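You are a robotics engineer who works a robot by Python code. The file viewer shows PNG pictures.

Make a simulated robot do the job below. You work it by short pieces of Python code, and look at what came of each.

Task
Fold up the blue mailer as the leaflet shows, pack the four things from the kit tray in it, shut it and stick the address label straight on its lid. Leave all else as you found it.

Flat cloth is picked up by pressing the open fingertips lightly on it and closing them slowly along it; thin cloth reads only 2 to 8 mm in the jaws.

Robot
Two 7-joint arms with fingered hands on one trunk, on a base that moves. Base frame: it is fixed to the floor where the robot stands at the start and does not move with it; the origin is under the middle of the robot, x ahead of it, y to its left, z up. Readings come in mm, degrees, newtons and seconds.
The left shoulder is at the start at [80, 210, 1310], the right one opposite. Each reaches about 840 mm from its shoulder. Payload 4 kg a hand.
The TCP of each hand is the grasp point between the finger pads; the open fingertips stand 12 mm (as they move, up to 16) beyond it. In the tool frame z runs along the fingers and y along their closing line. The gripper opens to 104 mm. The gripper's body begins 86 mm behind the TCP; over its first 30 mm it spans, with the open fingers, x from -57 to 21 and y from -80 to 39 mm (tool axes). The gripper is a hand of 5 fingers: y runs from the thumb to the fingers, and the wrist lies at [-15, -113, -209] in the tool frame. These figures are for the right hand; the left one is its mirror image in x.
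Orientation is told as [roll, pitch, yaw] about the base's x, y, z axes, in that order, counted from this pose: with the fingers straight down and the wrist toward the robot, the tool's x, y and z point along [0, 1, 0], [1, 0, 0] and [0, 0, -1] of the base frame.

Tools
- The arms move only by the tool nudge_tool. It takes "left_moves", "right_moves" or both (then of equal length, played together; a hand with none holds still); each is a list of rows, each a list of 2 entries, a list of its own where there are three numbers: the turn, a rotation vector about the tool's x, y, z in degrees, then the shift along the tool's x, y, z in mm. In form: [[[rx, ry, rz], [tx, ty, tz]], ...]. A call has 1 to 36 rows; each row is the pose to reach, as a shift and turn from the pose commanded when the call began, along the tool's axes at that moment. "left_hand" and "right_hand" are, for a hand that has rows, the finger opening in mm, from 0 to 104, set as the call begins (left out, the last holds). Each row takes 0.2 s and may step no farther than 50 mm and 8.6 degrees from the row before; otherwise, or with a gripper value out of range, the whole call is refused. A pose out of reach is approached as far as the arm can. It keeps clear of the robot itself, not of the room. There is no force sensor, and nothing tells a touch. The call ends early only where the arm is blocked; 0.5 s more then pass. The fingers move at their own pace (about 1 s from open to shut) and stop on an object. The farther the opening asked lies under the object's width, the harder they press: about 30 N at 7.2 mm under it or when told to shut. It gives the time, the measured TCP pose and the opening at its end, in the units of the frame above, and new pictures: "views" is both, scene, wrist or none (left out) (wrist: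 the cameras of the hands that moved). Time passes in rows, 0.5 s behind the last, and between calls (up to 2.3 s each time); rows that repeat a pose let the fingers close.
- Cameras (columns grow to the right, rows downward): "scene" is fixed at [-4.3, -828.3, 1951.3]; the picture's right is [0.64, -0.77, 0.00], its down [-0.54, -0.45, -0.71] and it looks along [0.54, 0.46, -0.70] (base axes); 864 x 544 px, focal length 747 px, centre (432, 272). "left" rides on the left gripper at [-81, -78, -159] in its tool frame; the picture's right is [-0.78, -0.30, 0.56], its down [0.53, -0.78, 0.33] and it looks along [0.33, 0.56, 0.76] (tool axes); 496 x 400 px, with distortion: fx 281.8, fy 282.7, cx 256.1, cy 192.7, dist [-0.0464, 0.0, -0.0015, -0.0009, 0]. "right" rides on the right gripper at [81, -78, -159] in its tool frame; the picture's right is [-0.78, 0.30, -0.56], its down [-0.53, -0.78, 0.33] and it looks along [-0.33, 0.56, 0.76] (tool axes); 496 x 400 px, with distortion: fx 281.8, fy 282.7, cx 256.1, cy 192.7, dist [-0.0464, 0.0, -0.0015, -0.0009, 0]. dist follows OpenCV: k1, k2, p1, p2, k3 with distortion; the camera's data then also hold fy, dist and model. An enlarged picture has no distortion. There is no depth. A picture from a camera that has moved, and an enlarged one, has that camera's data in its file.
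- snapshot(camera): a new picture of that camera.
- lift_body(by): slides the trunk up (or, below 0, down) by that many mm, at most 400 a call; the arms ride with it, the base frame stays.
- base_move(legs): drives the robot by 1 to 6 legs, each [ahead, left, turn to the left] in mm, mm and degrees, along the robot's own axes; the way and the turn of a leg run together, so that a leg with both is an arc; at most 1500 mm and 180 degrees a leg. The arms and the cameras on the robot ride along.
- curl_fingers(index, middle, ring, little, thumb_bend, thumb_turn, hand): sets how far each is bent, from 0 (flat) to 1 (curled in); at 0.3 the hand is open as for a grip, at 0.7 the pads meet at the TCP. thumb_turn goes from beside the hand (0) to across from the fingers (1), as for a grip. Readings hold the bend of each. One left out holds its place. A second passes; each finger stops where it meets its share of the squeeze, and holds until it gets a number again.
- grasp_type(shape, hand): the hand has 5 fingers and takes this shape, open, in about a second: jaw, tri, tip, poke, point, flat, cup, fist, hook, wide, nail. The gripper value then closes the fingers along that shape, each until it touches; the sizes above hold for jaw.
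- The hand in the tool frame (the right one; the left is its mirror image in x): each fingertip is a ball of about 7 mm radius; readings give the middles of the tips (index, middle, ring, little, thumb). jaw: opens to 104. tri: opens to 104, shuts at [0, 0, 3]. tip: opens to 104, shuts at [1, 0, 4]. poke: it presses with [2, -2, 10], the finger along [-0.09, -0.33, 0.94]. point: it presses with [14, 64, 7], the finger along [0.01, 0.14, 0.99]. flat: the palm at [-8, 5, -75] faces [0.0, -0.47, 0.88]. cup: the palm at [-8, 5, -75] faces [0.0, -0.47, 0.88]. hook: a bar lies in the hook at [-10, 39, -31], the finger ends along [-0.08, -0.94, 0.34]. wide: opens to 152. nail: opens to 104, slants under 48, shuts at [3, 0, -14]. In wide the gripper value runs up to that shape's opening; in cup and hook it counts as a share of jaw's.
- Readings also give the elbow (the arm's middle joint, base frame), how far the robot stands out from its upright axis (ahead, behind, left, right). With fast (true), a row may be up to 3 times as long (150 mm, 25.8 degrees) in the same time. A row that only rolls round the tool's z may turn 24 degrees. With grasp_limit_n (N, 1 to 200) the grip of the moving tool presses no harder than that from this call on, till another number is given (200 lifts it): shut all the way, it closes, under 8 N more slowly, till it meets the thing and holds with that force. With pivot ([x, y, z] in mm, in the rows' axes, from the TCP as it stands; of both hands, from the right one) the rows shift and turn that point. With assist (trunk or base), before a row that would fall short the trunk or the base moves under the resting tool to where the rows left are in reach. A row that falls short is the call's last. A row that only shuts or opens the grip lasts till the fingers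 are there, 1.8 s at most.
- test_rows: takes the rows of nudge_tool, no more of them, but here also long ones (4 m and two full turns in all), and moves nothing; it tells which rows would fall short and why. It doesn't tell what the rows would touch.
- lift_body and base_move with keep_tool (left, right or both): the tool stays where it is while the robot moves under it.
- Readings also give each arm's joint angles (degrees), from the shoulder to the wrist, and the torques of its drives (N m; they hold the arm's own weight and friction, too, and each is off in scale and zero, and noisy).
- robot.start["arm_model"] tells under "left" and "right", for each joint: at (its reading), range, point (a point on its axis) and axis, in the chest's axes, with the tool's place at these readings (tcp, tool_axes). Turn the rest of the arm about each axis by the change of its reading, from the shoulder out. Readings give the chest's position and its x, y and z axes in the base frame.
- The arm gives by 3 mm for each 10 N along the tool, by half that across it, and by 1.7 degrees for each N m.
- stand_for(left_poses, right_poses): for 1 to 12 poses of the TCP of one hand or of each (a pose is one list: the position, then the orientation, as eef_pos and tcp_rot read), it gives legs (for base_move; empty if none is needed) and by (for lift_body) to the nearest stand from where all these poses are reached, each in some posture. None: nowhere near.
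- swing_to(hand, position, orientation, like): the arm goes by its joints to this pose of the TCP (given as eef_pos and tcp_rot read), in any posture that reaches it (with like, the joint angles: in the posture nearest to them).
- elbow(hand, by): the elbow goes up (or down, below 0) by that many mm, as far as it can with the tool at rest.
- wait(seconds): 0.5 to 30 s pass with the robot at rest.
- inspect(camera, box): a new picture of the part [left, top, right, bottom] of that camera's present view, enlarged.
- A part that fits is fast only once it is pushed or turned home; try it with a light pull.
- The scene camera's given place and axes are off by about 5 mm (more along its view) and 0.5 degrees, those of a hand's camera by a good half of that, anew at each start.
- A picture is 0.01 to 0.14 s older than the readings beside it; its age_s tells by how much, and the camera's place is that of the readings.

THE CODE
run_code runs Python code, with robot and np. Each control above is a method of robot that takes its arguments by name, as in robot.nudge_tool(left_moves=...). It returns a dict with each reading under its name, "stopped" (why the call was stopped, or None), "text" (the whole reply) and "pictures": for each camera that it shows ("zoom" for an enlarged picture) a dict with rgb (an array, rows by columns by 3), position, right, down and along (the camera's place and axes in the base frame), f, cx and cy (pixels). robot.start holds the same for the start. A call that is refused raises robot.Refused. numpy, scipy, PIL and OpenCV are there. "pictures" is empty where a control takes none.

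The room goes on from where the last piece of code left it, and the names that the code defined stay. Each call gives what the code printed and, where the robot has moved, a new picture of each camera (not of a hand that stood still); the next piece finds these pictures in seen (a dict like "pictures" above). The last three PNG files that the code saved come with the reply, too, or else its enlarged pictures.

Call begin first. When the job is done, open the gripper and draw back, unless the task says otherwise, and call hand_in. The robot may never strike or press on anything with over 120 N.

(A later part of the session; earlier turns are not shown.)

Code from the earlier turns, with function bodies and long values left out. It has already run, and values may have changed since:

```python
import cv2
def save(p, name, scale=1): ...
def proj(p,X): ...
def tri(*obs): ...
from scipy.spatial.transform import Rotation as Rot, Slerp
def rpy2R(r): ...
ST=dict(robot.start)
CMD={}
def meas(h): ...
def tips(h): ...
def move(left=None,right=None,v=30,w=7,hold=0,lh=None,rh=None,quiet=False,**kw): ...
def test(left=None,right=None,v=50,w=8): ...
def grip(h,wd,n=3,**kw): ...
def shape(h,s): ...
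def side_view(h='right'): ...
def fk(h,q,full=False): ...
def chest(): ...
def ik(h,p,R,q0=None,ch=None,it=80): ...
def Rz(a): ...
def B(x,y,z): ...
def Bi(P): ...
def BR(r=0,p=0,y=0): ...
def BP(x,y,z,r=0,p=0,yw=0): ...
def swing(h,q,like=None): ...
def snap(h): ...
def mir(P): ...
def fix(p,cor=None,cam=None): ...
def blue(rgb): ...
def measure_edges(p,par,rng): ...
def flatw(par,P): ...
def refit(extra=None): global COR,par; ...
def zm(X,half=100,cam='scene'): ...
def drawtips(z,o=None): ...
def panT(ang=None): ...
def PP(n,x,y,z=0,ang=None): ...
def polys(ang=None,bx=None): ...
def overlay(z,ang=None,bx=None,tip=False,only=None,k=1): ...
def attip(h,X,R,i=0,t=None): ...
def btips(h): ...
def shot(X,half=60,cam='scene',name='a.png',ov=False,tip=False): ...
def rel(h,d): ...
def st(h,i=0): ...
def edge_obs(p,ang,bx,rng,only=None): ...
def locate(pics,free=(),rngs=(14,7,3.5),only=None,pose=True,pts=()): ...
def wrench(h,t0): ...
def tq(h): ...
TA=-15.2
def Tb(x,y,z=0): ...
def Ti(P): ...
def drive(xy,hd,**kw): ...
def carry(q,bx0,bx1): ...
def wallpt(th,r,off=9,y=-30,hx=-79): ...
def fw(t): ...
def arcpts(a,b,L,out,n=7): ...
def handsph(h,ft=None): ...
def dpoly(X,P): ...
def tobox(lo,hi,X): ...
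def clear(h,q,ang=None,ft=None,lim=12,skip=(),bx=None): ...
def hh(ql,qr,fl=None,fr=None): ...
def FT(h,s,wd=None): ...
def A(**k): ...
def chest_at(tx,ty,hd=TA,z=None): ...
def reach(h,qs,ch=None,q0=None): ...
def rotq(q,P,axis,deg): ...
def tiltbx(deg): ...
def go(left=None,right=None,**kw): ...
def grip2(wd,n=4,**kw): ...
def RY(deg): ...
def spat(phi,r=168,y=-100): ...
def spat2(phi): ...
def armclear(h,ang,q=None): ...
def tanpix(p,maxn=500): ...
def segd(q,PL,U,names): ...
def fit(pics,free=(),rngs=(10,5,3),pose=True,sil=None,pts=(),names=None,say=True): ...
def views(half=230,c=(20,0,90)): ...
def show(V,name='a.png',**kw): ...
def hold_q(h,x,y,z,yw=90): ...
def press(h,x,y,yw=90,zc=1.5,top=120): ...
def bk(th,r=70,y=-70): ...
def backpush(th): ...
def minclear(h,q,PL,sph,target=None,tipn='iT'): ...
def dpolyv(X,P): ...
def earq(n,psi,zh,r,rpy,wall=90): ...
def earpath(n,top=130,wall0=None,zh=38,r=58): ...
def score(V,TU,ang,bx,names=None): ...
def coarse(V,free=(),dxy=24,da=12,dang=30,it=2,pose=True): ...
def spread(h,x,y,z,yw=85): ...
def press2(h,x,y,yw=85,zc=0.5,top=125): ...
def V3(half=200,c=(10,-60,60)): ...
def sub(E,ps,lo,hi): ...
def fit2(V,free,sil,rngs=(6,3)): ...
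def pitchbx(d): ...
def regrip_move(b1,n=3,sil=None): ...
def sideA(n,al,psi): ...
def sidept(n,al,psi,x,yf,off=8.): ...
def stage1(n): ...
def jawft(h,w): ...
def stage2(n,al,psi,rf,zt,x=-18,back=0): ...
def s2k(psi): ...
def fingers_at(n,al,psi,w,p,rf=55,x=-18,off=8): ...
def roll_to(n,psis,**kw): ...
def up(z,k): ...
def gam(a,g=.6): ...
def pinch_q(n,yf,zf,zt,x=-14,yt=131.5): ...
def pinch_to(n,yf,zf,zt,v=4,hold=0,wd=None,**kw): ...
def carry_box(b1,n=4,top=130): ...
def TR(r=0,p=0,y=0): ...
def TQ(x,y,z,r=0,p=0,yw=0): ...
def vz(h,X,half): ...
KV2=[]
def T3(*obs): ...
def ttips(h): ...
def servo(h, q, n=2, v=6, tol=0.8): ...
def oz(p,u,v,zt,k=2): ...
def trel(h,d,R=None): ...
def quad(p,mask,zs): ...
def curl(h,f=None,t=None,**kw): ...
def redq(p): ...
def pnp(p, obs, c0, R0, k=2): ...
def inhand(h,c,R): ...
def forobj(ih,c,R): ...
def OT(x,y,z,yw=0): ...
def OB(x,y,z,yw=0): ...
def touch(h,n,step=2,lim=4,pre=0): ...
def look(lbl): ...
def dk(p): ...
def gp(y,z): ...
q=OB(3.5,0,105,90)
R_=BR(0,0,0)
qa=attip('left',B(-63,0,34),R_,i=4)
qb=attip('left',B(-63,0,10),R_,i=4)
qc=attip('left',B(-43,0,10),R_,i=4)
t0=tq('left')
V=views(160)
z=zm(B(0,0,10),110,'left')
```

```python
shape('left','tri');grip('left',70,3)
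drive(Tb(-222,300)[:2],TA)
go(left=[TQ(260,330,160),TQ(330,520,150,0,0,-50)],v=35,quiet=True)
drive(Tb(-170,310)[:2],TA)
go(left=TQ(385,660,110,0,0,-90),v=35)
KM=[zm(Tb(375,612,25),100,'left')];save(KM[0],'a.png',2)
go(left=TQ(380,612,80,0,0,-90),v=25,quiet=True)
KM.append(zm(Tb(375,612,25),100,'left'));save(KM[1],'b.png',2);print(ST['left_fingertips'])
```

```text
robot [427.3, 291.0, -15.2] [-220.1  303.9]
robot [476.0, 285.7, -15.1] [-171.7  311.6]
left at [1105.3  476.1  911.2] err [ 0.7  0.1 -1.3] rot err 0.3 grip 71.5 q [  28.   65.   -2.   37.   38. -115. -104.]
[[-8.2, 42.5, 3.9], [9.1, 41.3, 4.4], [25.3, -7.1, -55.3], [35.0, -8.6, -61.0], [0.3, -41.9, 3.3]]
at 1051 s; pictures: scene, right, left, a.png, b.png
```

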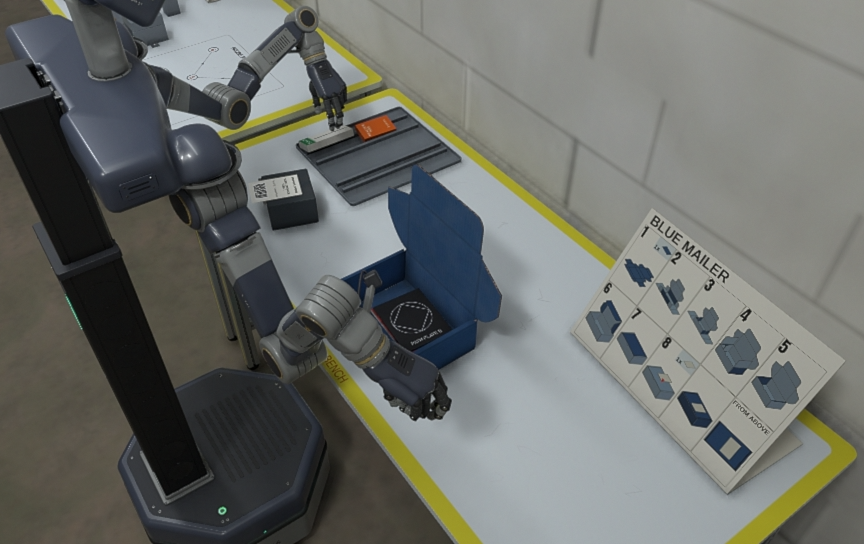

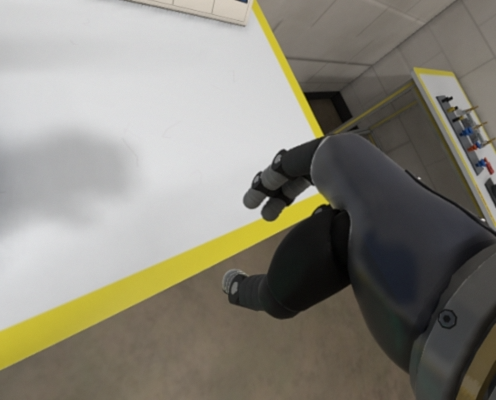

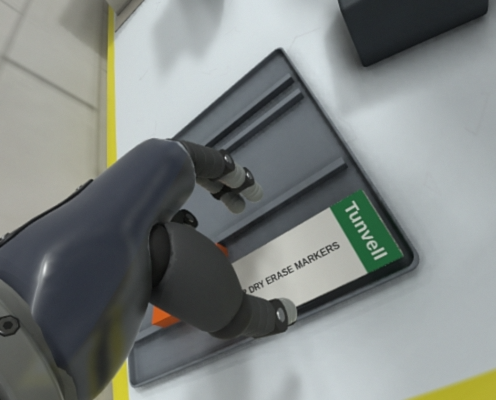

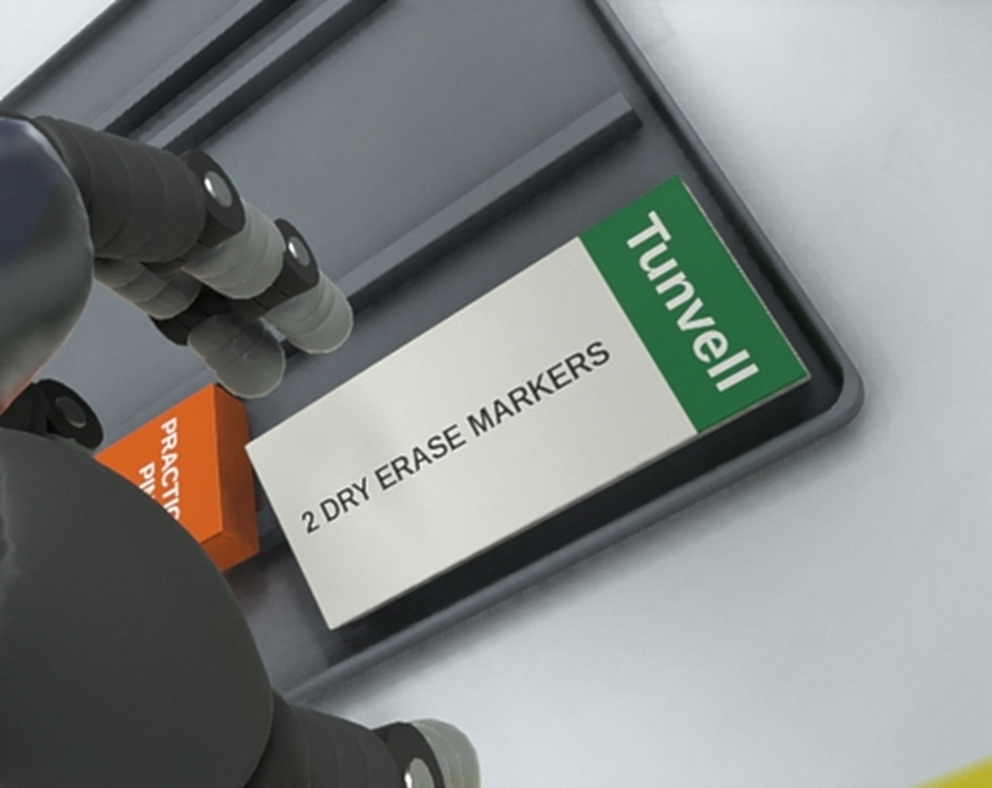

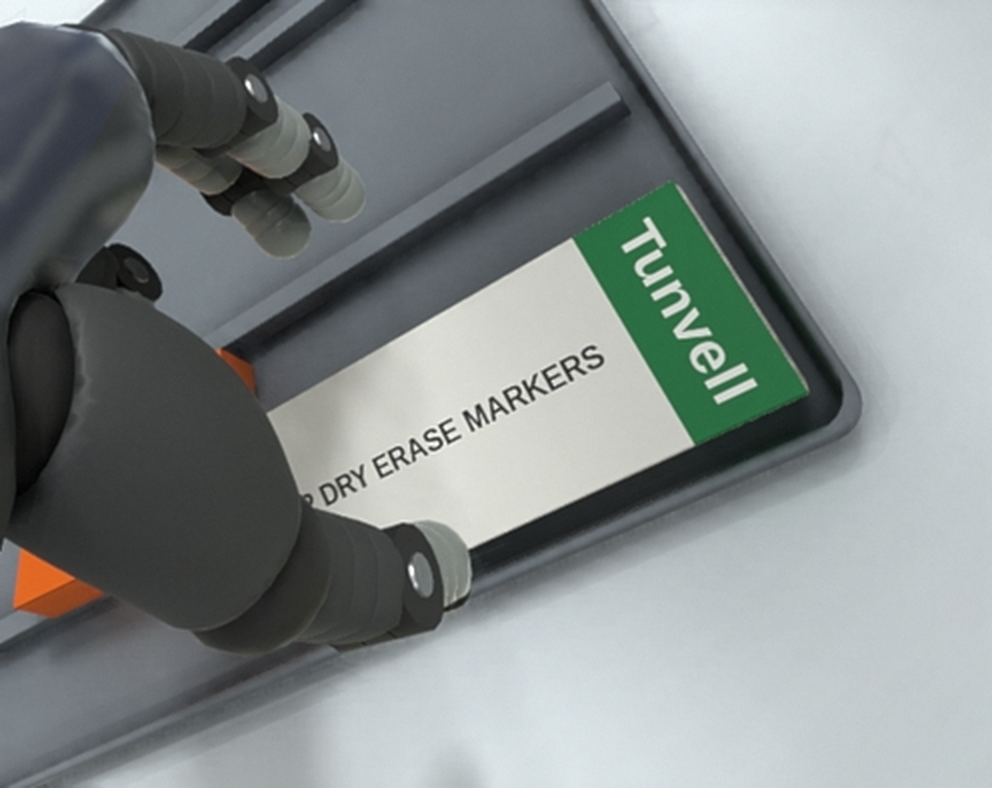

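```python
KV2.append(KM)
MK=dict(FR=T3((0,2,263,397),(1,1,77,726),(2,2,751,492),(3,0,246,445)),FL=T3((2,2,657,632),(3,0,331,629)),NR=T3((0,0,688,563),(3,0,677,176),(3,1,672,182)),NL=T3((0,0,617,620),(3,0,807,376),(3,1,807,392)))
for k_,v_ in MK.items(): print(k_,v_)
print('rim',oz(KM[1],560,540,10.5),oz(KM[1],565,560,10.5))
```

```text
FR (array([443.2, 590.3,  37.4]), [0.3, 0.4, 0.7, 0.8])
FL (array([443.8, 642.5,  21.4]), [0.4, 0.4])
NR (array([308.8, 593.2,  38.5]), [0.2, 0.3, 0.4])
NL (array([310.2, 644.3,  21.7]), [0.8, 0.6, 0.6])
rim [379.2 648.2  10.5] [380.  652.9  10.5]
at 1051 s; pictures: none, as the robot has not moved
```

```python
grip('left',80,3)
Rg=Rz(TA)@Rot.from_euler('x',-12,degrees=True).as_matrix()@rpy2R([0,0,-91])
def gp(y,z): return attip('left',Tb(376.5,y,z),Rg,i=4)
go(left=[gp(656,60),gp(656,34)],v=15);servo('left',gp(656,34));t0=tq('left');print(ttips('left')[[0,1,4]].ravel())
move(left=trel('left',[0,0,-16]),v=4,quiet=True);print(wrench('left',t0),ttips('left')[[0,1,4]].ravel())
move(left=trel('left',[0,-12,0]),v=3,quiet=True);print(wrench('left',t0),ttips('left')[[0,1,4]].ravel())
z=zm(Tb(375,612,25),100,'left');save(z,'a.png',2);z2=zm(Tb(380,610,40),80);save(z2,'b.png')
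```

```text
left at [1083.3  430.8  849.5] err [1.2 1.6 0. ] rot err 0.4 grip 82.2 q [  26.   58.    2.   33.   43. -111. -110.]
[367.6 562.8  52.1 383.7 562.2  51.8 377.3 656.7  33.6]
[ 0.   0.2 -0.3] [365.6 562.6  35.5 381.7 562.1  35.1 375.3 656.5  16.6]
[0.4 0.6 0.8] [367.7 552.1  37.  383.8 551.6  36.7 377.5 645.4  18.6]
at 1056 s; pictures: scene, left, a.png, b.png
```

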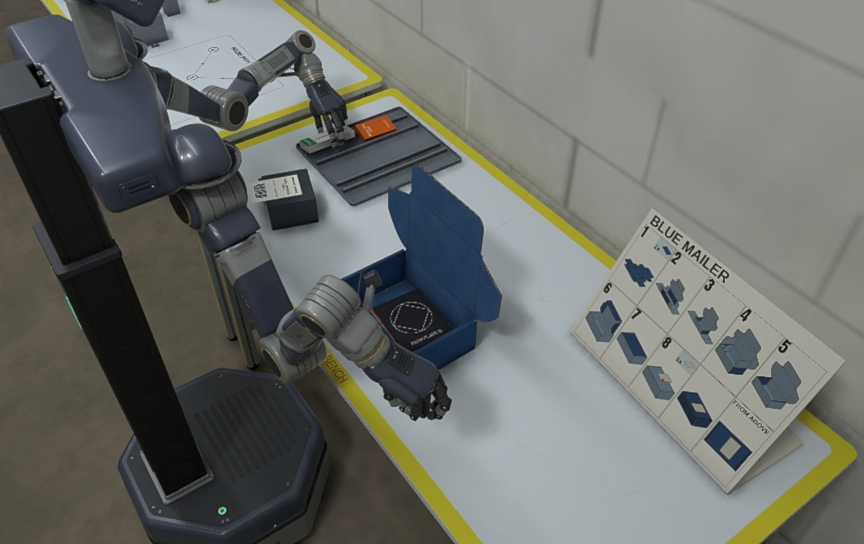

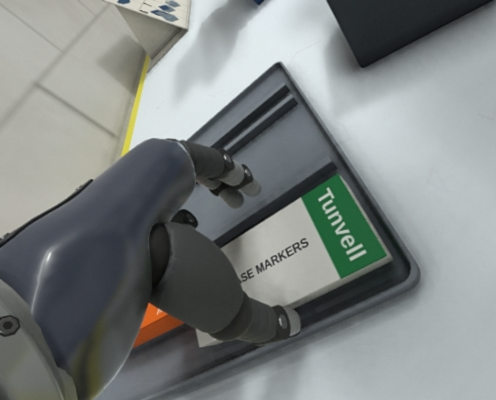

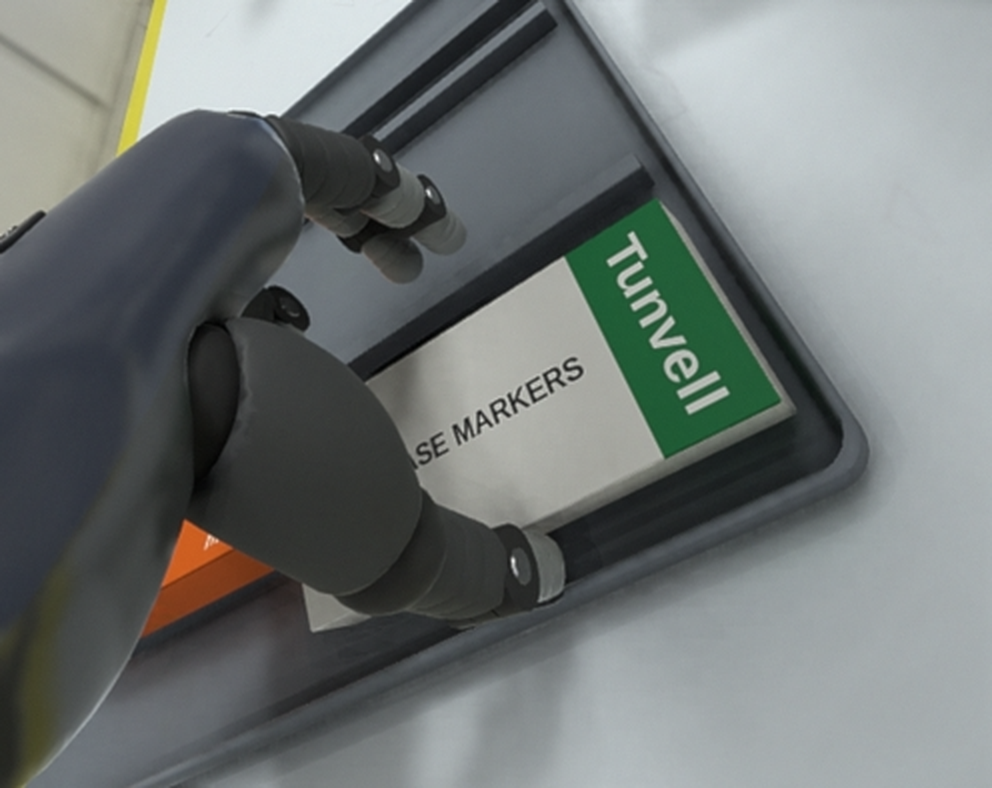

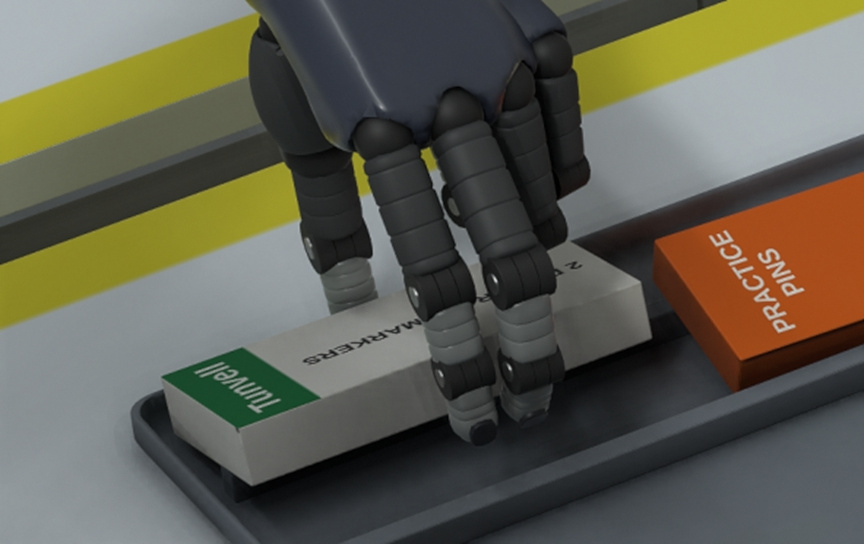

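```python
c_,R_=pnp(z,[((-67,-27,0),657,199),((-67,27,0),780,400),((-67,27,-18),797,411),((67,27,-18),310,632),((-40,-27,0),565,256),((-40,27,0),665,458)],Tb(376,608,32),Rz(TA));print(Ti(c_),Rot.from_matrix(Rz(TA).T@R_).as_euler('xyz',degrees=True))
print([np.round(Ti(c_+R_@np.array(v_)),1) for v_ in((0,27,0),(0,27,-18),(0,-27,0),(0,-27,-18))])
```

```text
pnp [  0.5   5.7   8.  -13.3  -3.8  -0.4] res 2.90
[375.  613.6  40. ] [-11.9  -7.1   0.4]
[array([375.5, 640. ,  34.4]), array([377.7, 636.3,  16.9]), array([374.5, 587.2,  45.5]), array([376.7, 583.5,  28. ])]
at 1056 s; pictures: none, as the robot has not moved
```

```python
def T2(zl,ul,zs,us):
    X,e=tri((fix(zl),(ul[0]-.5)/2,(ul[1]-.5)/2),(fix(zs),*us));return np.round(Ti(X),1),e
print(T2(z,(657,199),z2,(237,428)),T2(z,(780,400),z2,(161,377)),T2(z,(797,411),z2,(173,436)))
print(T2(z,(565,256),z2,(320,399)),T2(z,(665,458),z2,(243,347)))
print(ST['left_fingertips'],ttips('left'))
print(proj(fix(z2),tips('left')))
```

```text
(array([309.2, 585.6,  36.6]), [0.6, 0.6]) (array([310.7, 638.2,  24. ]), [0.6, 0.6]) (array([310.2, 634. ,   5.6]), [0.4, 0.4])
(array([336.1, 584.4,  36.6]), [0.4, 0.4]) (array([337.8, 637.8,  24. ]), [0.8, 0.8])
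[[-7.5, 47.2, 3.6], [8.6, 47.3, 4.1], [25.3, -7.1, -55.3], [35.0, -8.6, -61.0], [0.4, -48.1, 2.9]] [[367.7 552.1  37. ]
 [383.8 551.6  36.7]
 [401.4 616.5  84. ]
 [411.1 618.9  89.4]
 [377.5 645.4  18.6]]
[[468.6 415. ]
 [517.7 398.4]
 [444.4 138.7]
 [467.4 108.8]
 [347.3 307.3]]
at 1056 s; pictures: none, as the robot has not moved
```

```python
d_=CMD['left'][1]@np.array([0,-8.,0])+[0,0,-1]
move(left=(CMD['left'][0]+d_,CMD['left'][1]),v=2.5,lh=60,hold=1,quiet=True);print(ST['left_grip_width'],wrench('left',t0),ttips('left')[[0,1,4]].ravel())
grip('left',42,5,grasp_limit_n=14);print(ST['left_grip_width'],wrench('left',t0),ttips('left')[[0,1,4]].ravel())
move(left=trel('left',[0,0,20]),v=3,quiet=True);print(ST['left_grip_width'],wrench('left',t0),ttips('left')[[0,1,4]].ravel())
z=zm(Tb(375,612,45),100,'left');save(z,'a.png',2);z2=zm(Tb(380,610,50),80);save(z2,'b.png')
```

```text
60.4 [ 0.2  0.5 -0.1] [365.6 569.2  31.9 384.1 568.8  32.1 376.7 643.1  18.3]
48.6 [ 0.4  0.  -0. ] [366.8 574.3  30.4 383.1 574.5  31.9 376.9 638.4  18.7]
48.4 [ 0.7  0.5 -0. ] [366.9 574.5  49.1 383.  574.   49.7 376.  638.5  37.6]
at 1061 s; pictures: scene, left, a.png, b.png
```

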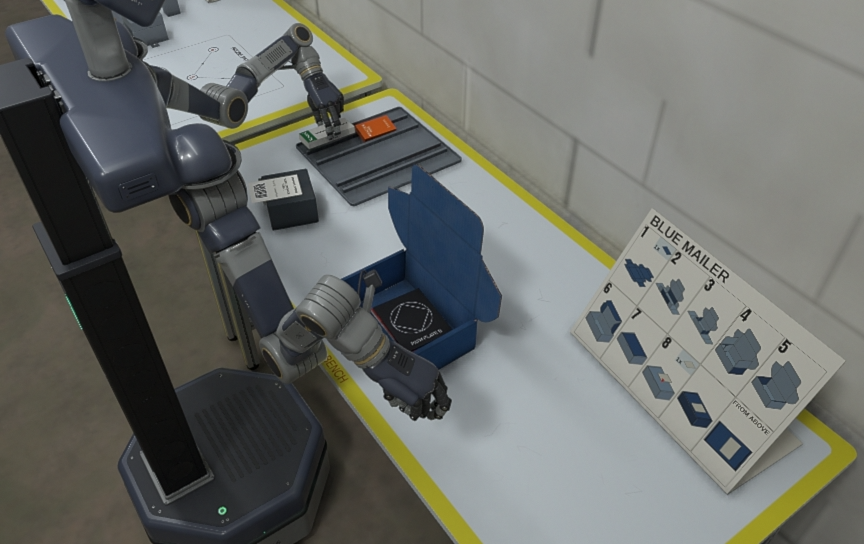

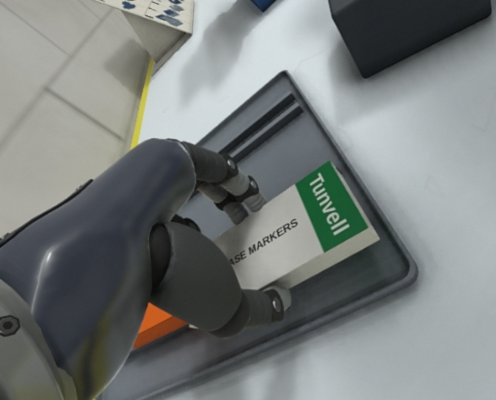

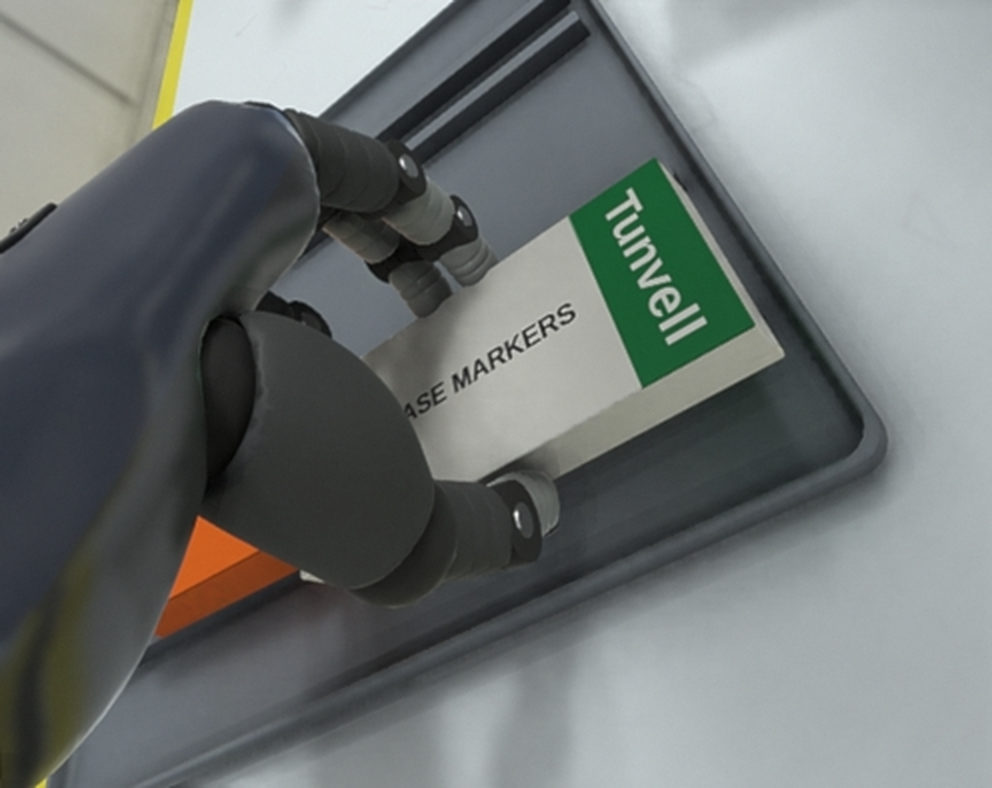

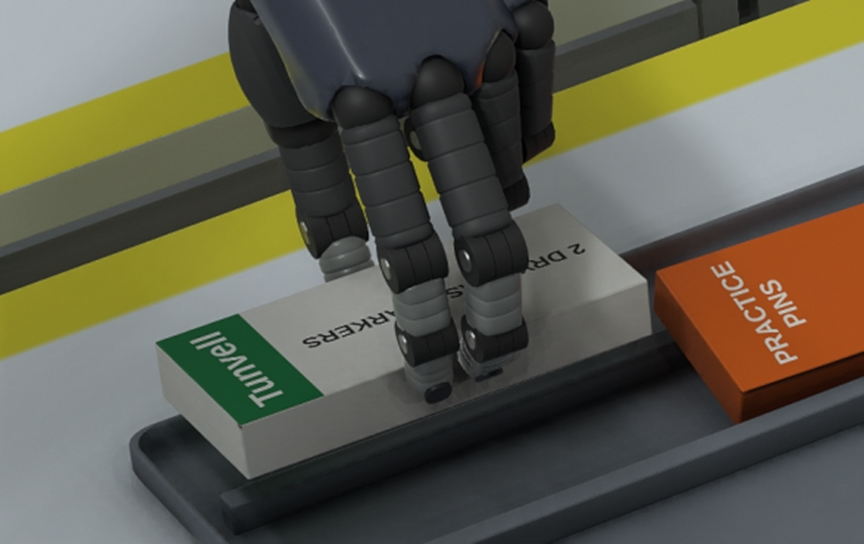

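```python
print(T2(z,(657,157),z2,(241,426)),T2(z,(754,325),z2,(156,342)),T2(z,(784,355),z2,(165,396)))
print(T2(z,(569,217),z2,(323,396)),T2(z,(644,387),z2,(239,314)))
print(ttips('left'))
```

```text
(array([308.7, 578.2,  52.6]), [0.8, 0.8]) (array([310.1, 632.1,  50.8]), [0.6, 0.6]) (array([309.8, 631.4,  32.5]), [0.8, 0.8])
(array([335.8, 578.1,  52.4]), [0.3, 0.3]) (array([336.8, 631.6,  50.2]), [0.7, 0.7])
[[366.9 574.5  49.1]
 [383.  574.   49.7]
 [399.8 624.1 110.6]
 [412.  625.2 116.2]
 [376.  638.5  37.6]]
at 1061 s; pictures: none, as the robot has not moved
```

```python
p0=snap('left')
q0=CMD['left'];move(left=[trel('left',[0,0,22]),q0,trel('left',[0,0,22]),q0],v=25,quiet=True);p1=snap('left');print(ST['left_grip_width'])
im=np.stack([dk(p0),dk(p1),dk(p1)],-1).clip(0,255).astype(np.uint8);save(cv2.resize(im,None,fx=2,fy=2),'c.png')
IH=inhand('left',Tb(376.5,605.5,51.5),Rz(TA)@Rot.from_euler('xyz',[-2,0,-1],degrees=True).as_matrix());print(IH[0])
for x in(22,26,30,34):
    for zz in(34,60,95): print(x,zz,clear('left',OB(x,0,zz,90),lim=9,skip=('floor','table')))
print(reach('left',[OT(400,560,110,10),OT(430,430,130,60),OT(410,300,150,90)]))
```

```text
48.4
[ 0.2 -0.1 -5.8]
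22 34 {'back': ('m', 3), 'lid': ('m', 7)}
22 60 {'back': ('m', 5), 'lid': ('m', 5)}
22 95 {'lid': ('m', 7)}
26 34 {'back': ('m', -1), 'lid': ('m', 3)}
26 60 {'back': ('m', 1), 'lid': ('m', 1)}
26 95 {'lid': ('m', 3)}
30 34 {'back': ('m', -5), 'lid': ('m', -1)}
30 60 {'back': ('m', -3), 'lid': ('m', -3)}
30 95 {'lid': ('m', -1)}
34 34 {'back': ('m', -9), 'lid': ('m', -4)}
34 60 {'back': ('m', -7), 'lid': ('m', -7)}
34 95 {'back': ('iT', 8), 'lid': ('m', -5)}
[(0.0, 26, 50), (0.0, 54, 85), (0.0, 30, 84)]
at 1062 s; pictures: scene, c.png
```

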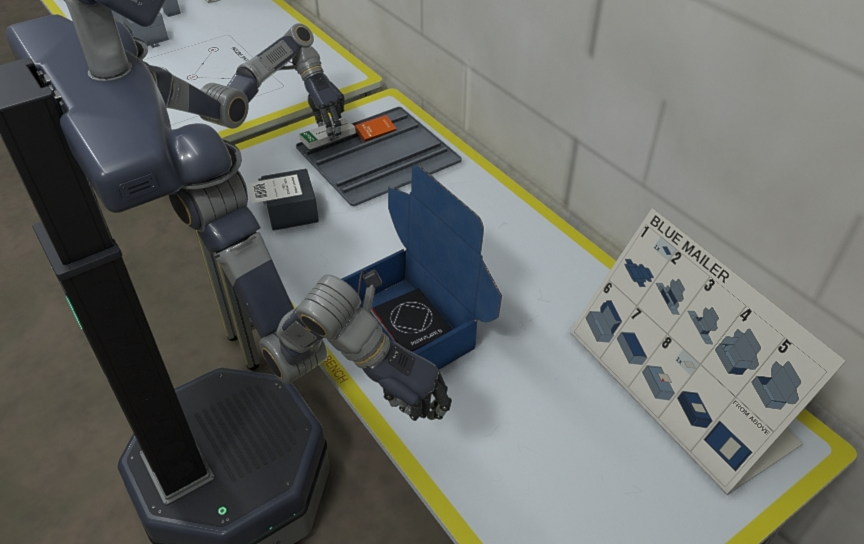

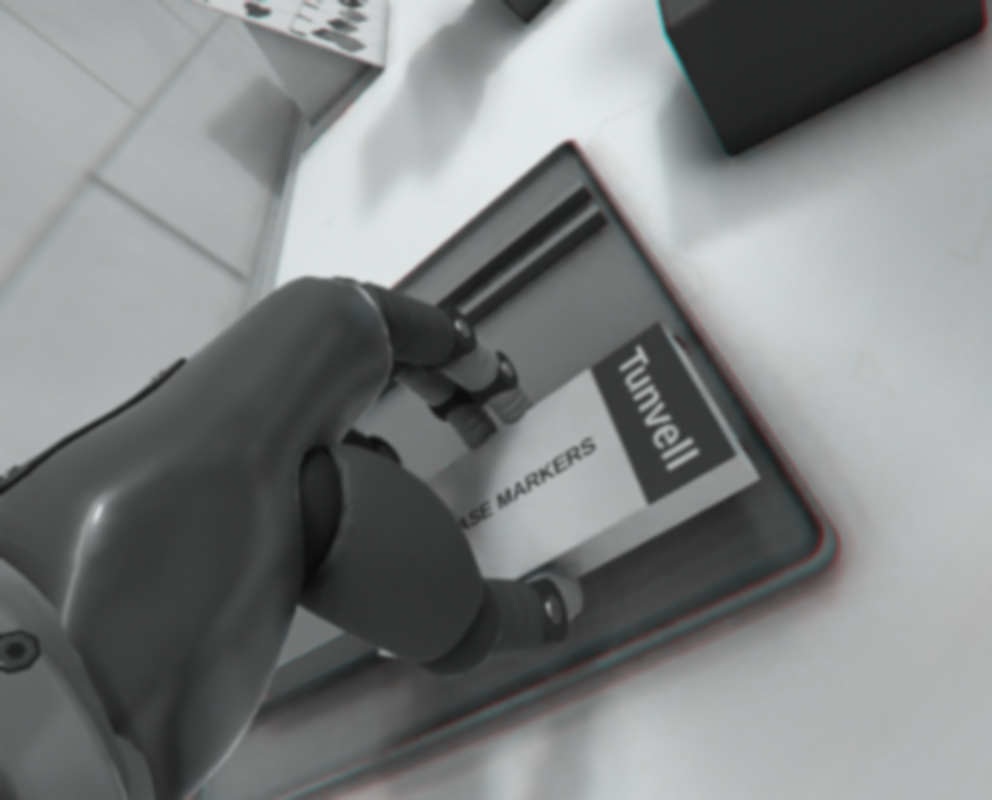

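```python
go(left=[OT(378,600,90,0),OT(400,560,110,10),OT(430,430,130,60),OT(410,320,150,90)],v=25,w=6,quiet=True);print(ST['left_grip_width'])
drive(Tb(-235,310)[:2],TA)
print(reach('left',[OT(260,300,155,90),OT(185,300,155,90)]))
go(left=[OT(260,300,155,90),OT(185,300,155,90)],v=25,quiet=True);print(ST['left_grip_width'],Ti(ST['left_elbow']))
drive(Tb(-235,-30)[:2],TA);print(ST['left_grip_width'],Bi(meas('left')[0]))
q=OB(18,0,115,90);go(left=q,v=15,quiet=True);print(servo('left',q),Ti(ST['left_elbow']))
V=views(170);show(V)
```

```text
47.2
robot [413.8, 305.0, -15.4] [-236.8  313.9]
[(0.0, 21, 102), (0.0, 19, 115)]
47.1 [-79.5 461.3 100.1]
robot [323.4, -27.2, -15.1] [-236.9  -30.4]
47.1 [ -1.1   0.2 149. ]
[-0.7  0.7 -0.7] [-91.3 134.6  93.8]
at 1073 s; pictures: scene, right, left, a.png
```

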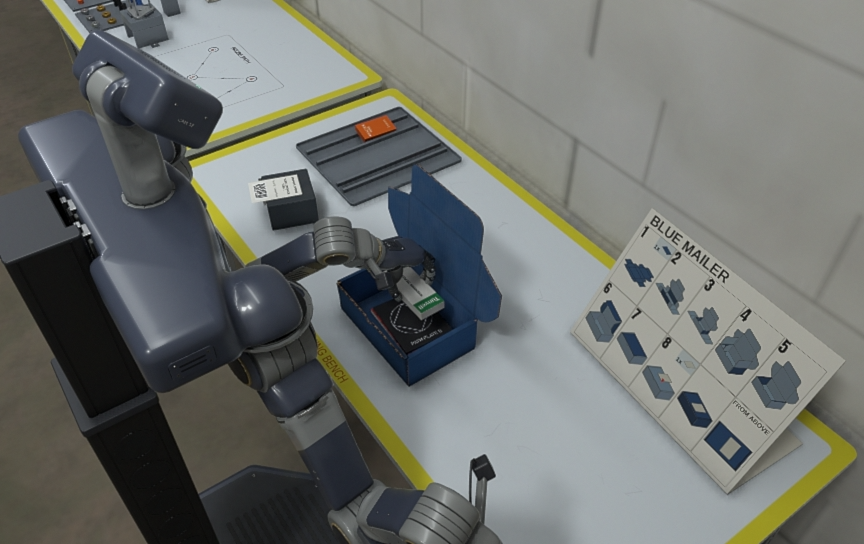

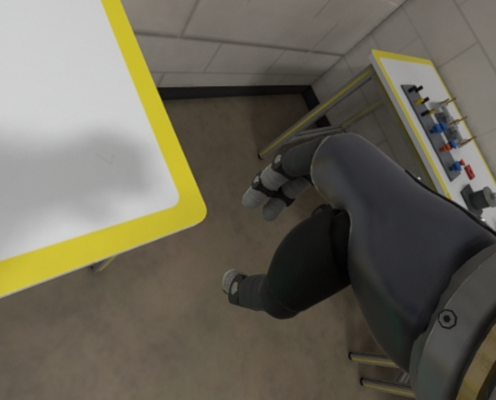

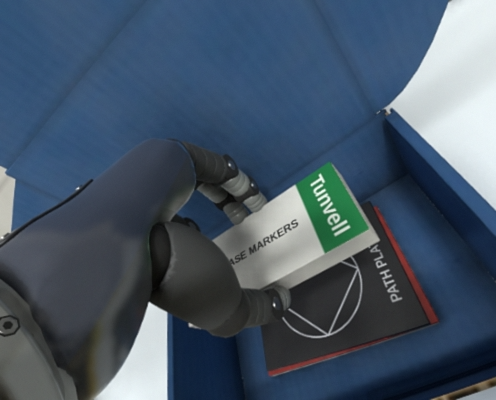

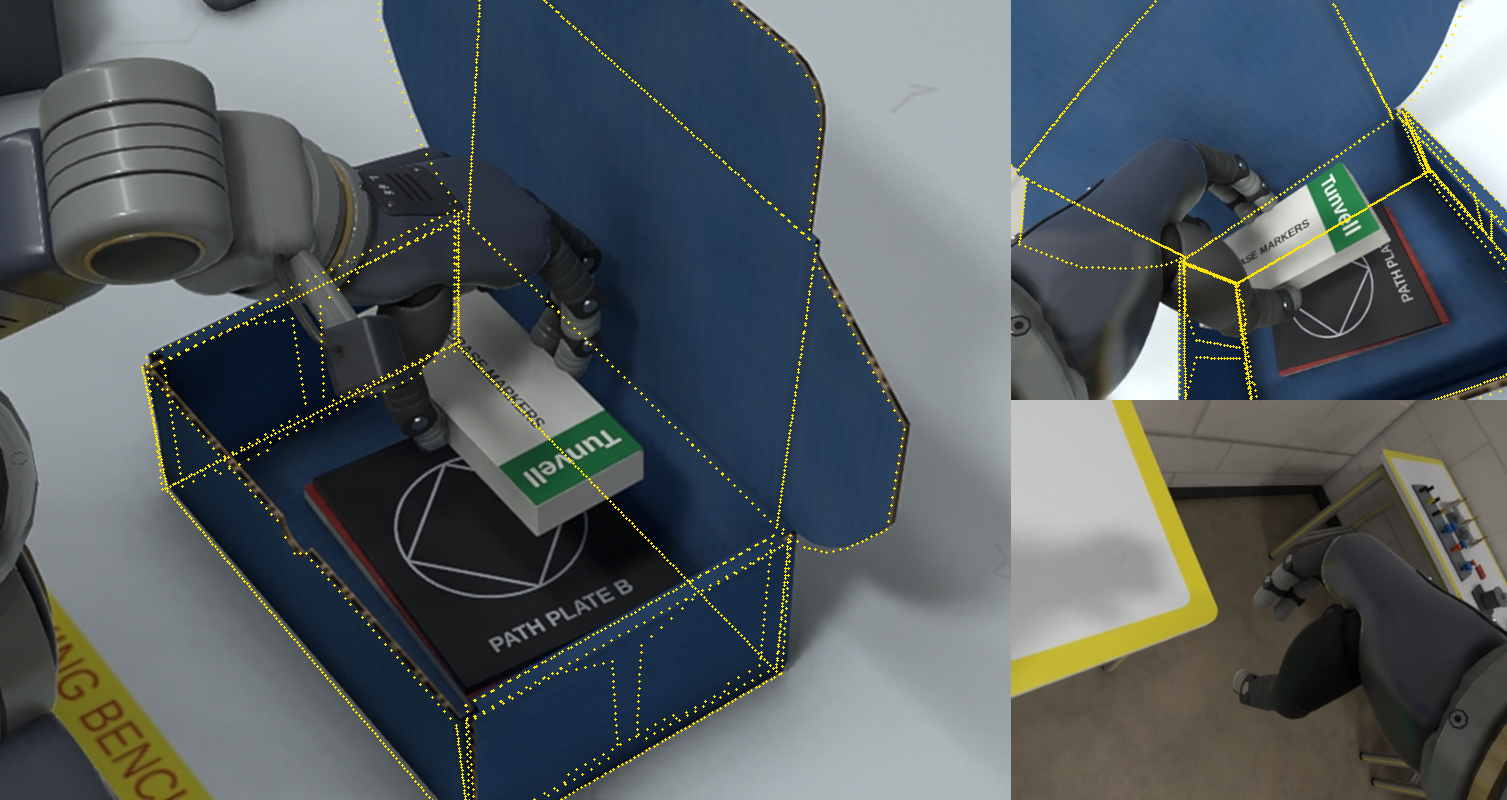

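```python
go(left=OB(18,0,52,90),v=10,quiet=True);print(btips('left')[[0,1,4]].ravel(),clear('left',meas('left'),lim=10,skip=('floor','table')))
touch('left',4,pre=12,lim=2.5)
move(left=rel('left',[0,0,2]),v=2,quiet=True)
grip('left',60,4)
move(left=rel('left',[0,0,30]),v=6,quiet=True)
grip('left',8,4)
R_=BR(0,0,0);tm=np.mean(ST['left_fingertips'][:2],0)
qa,qb,qc=[attip('left',B(x,0,zz),R_,t=tm) for x,zz in((-24,55),(-24,25),(11,25))]
print([clear('left',q,lim=9,skip=('floor','table')) for q in(qa,qb,qc)])
z=zm(B(0,0,20),110,'left');save(z,'a.png',2)
```

```text
[ 49.9  -8.2  48.8  51.7   9.   49.2 -13.8   2.3  39.5] {'back': ('m', 8), 'lid': ('m', 8)}
[-1.   0.5  0.3] [34.2 35.  97.9 23.8]
[-0.2  0.1  2.8] [32.3 33.1 96.  21.9]
[{'front': ('t', 8)}, {'front': ('t', -3)}, {}]
at 1084 s; pictures: scene, left, a.png
```

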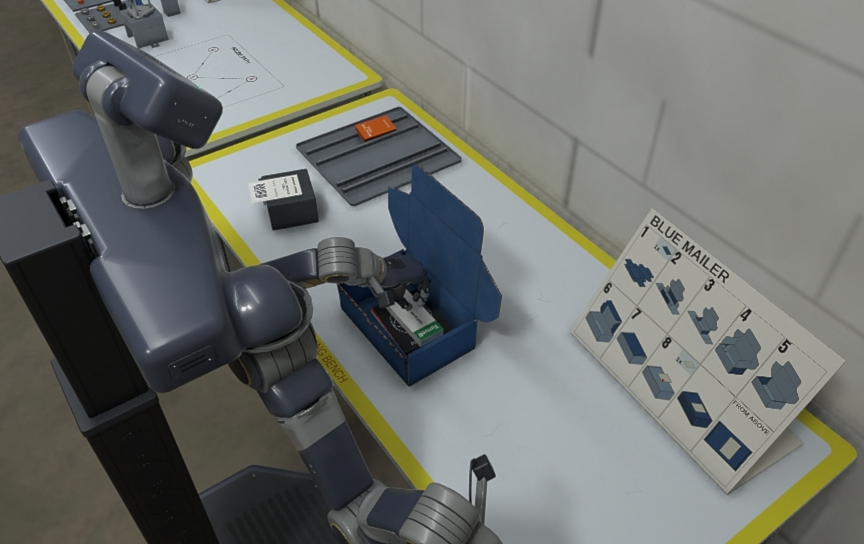

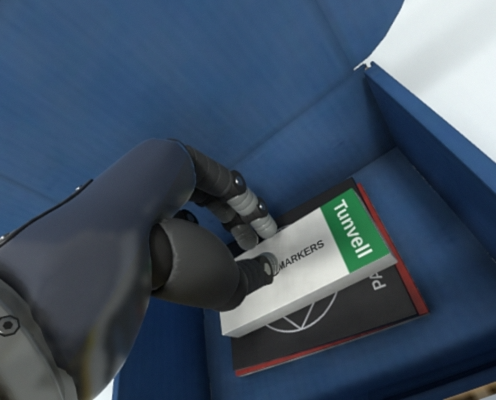

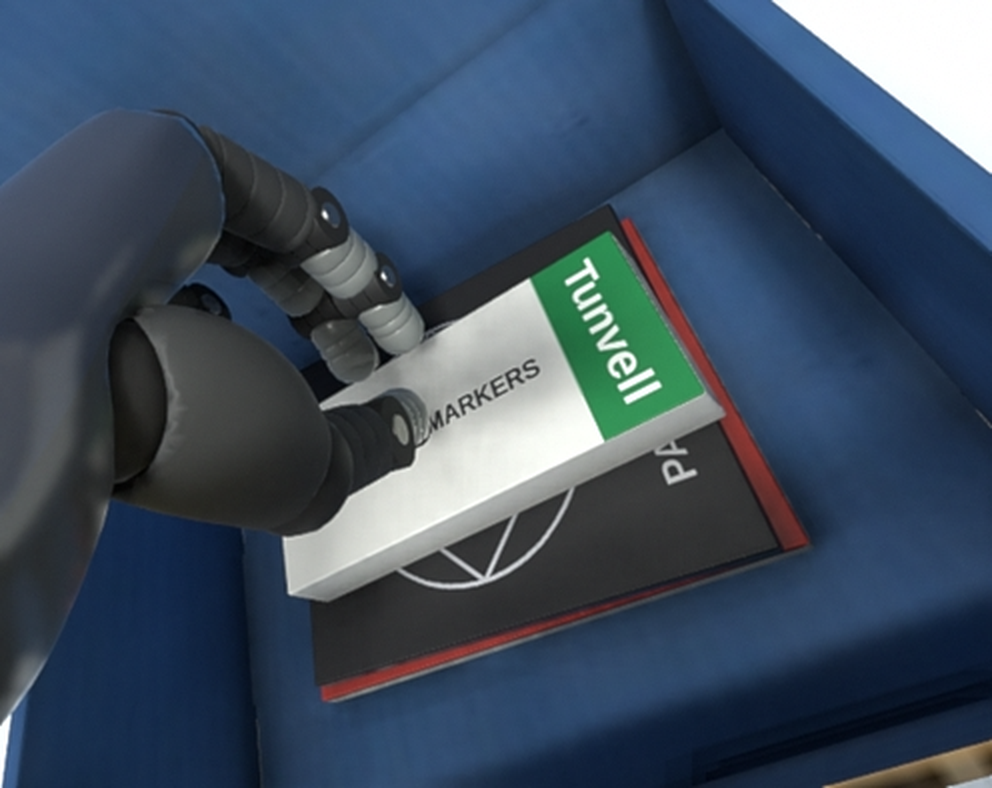

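```python
go(left=[rel('left',[-5,0,60]),BP(-10,0,150,0,0,0)],v=25,quiet=True)
shape('left','jaw')
drive(Tb(-222,380)[:2],TA)
go(left=[TQ(300,440,170),TQ(400,560,140,0,0,-3)],v=35,quiet=True)
drive(Tb(-160,370)[:2],TA)
# pins box: centre, axes
PF=dict(FR=[551.9,549.,19.8],FL=[554.9,601.7,32.1],NR=[458.7,554.3,19.4],NL=[462.3,606.8,32.3]);PF={k_:np.array(v_) for k_,v_ in PF.items()}
cp=sum(PF.values())/4;ex=PF['FR']+PF['FL']-PF['NR']-PF['NL'];ey=PF['FL']+PF['NL']-PF['FR']-PF['NR'];ex/=np.linalg.norm(ex);ey-=ex*(ex@ey);ey/=np.linalg.norm(ey);Rp=np.stack([ex,ey,np.cross(ex,ey)],1)
print(cp,Rot.from_matrix(Rp).as_euler('xyz',degrees=True))
shape('left','tri');grip('left',104,3);print(ST['left_fingertips'])
Rg=Rz(TA)@Rp@rpy2R([0,0,0])
def gp(h_): return (Tb(*(cp+Rp@[0,0,h_])),Rg)
print(reach('left',[gp(60),gp(-5)]))
go(left=[gp(80),gp(35)],v=25);print(servo('left',gp(35)),ttips('left'))
z=zm(Tb(*cp),80,'left');save(z,'a.png',2);z2=zm(Tb(*cp)+[0,0,20],70);save(z2,'b.png')
```

```text
robot [448.4, 373.9, -14.2] [-221.5  389.5]
robot [501.2, 337.7, -15.6] [-161.   368.4]
[506.9 578.   25.9] [13.4 -0.1 -3.2]
[[-9.7, 58.4, 3.1], [10.1, 59.0, 3.8], [26.0, -6.7, -55.2], [35.2, -7.4, -61.4], [-0.4, -60.4, 0.4]]
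[(0.0, 39, 66), (0.0, 50, 60)]
left at [1199.8  359.8  859.6] err [ 1.7  2.7 -2.8] rot err 0.3 grip 99.1 q [ -5.  43.   2.  65. -13. -71.  -5.]
[-2.  -1.  -0.2] [[565.9 559.2  54.6]
 [567.6 578.6  58.6]
 [502.3 584.  119.9]
 [502.1 591.6 128. ]
 [447.8 574.5  59.8]]
at 1097 s; pictures: scene, right, left, a.png, b.png
```

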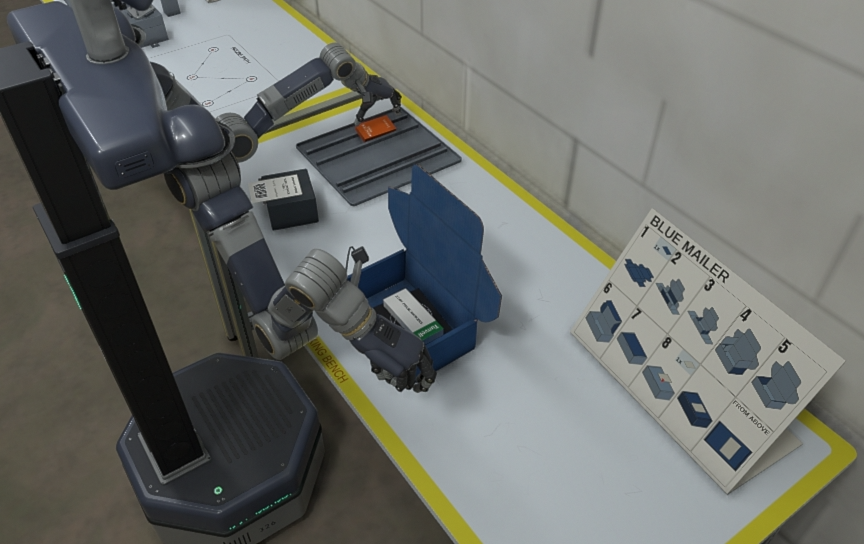

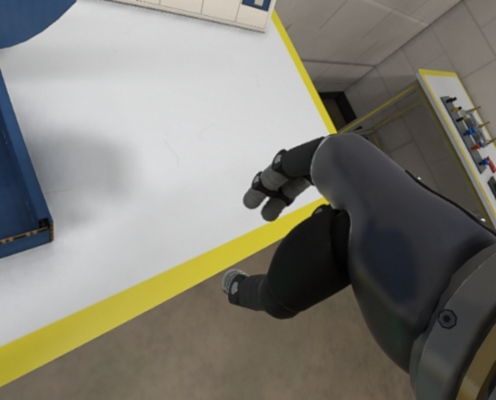

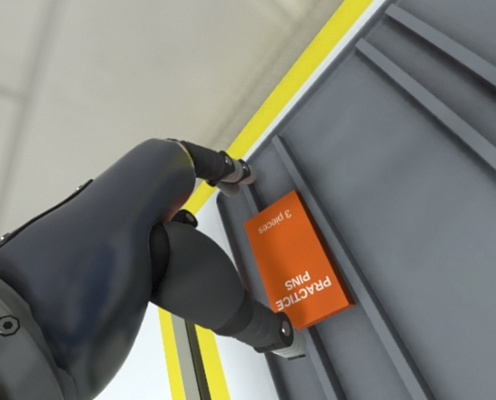

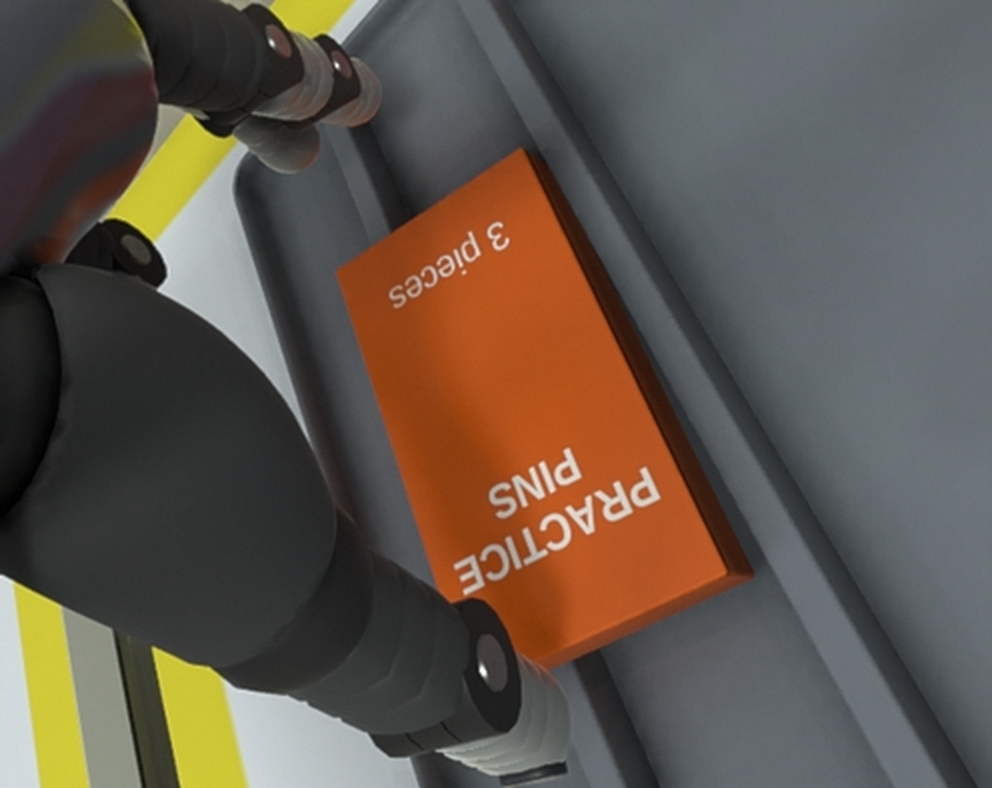

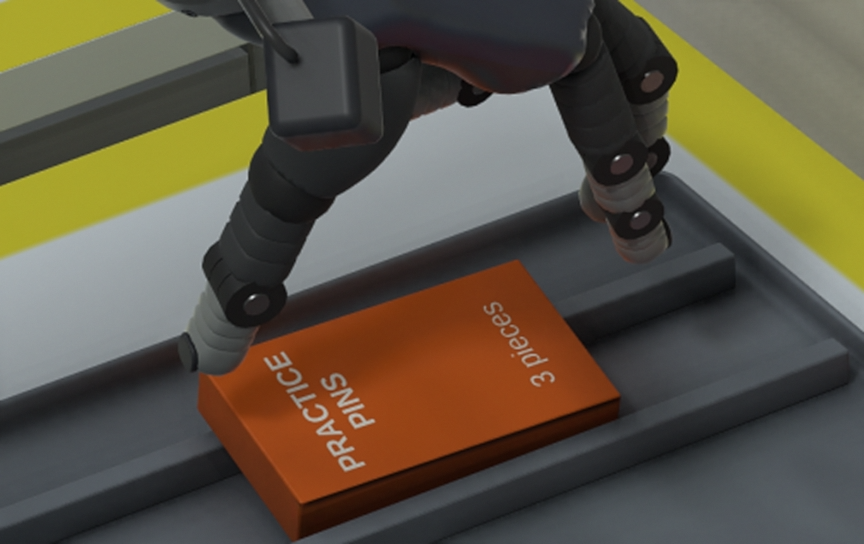

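```python
print(oz(z,523,148,19.8),oz(z,335,271,32.1),oz(z,727,573,19.4))
off=CMD['left'][0]-gp(35)[0]+[-1.5,0,0]
t0=tq('left');move(left=(gp(-4.5)[0]+off,Rg),v=5,quiet=True);print(wrench('left',t0),ttips('left')[[0,1,4]].ravel())
grip('left',104,1,grasp_limit_n=16)
curl('left',t=.55);print(wrench('left',t0),ttips('left')[[0,1,4]].ravel())
move(left=trel('left',[0,0,18]),v=3,quiet=True);print(ST['left_grip_width'],wrench('left',t0),ttips('left')[[0,1,4]].ravel())
p0=snap('left')
if ST['left_grip_width']>88:
    q0=CMD['left'];move(left=[trel('left',[0,0,22]),q0,trel('left',[0,0,22]),q0],v=25,quiet=True)
p1=snap('left');print(ST['left_grip_width'])
im=np.stack([dk(p0),dk(p1),dk(p1)],-1).clip(0,255).astype(np.uint8);save(cv2.resize(im,None,fx=2,fy=2),'c.png')
z=zm(Tb(*cp)+[0,0,18],80,'left');save(z,'a.png',2);z2=zm(Tb(*cp)+[0,0,20],70);save(z2,'b.png')
```

```text
[552.  548.2  19.8] [555.3 601.3  32.1] [458.6 554.1  19.4]
[1.6 0.4 1. ] [563.4 568.6  16.7 565.1 588.   20.7 445.3 584.1  21.9]
[[-9.0, 68.0, -1.0], [10.0, 66.0, 2.0], [26.0, -7.0, -55.0], [35.0, -7.0, -61.0], [-5.0, -39.0, 3.0]] [0.24, 0.26, 0.95, 0.96, 0.42, 0.97] 91.1
[2.3 0.6 0.1] [572.7 566.8  21.9 572.  585.2  23.4 466.6 577.7  18.7]
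90.9 [ 1.8 -0.1 -0.9] [573.  567.5  38.  572.3 585.9  39.5 467.6 579.6  32.5]
90.9
at 1104 s; pictures: scene, left, c.png, a.png, b.png
```

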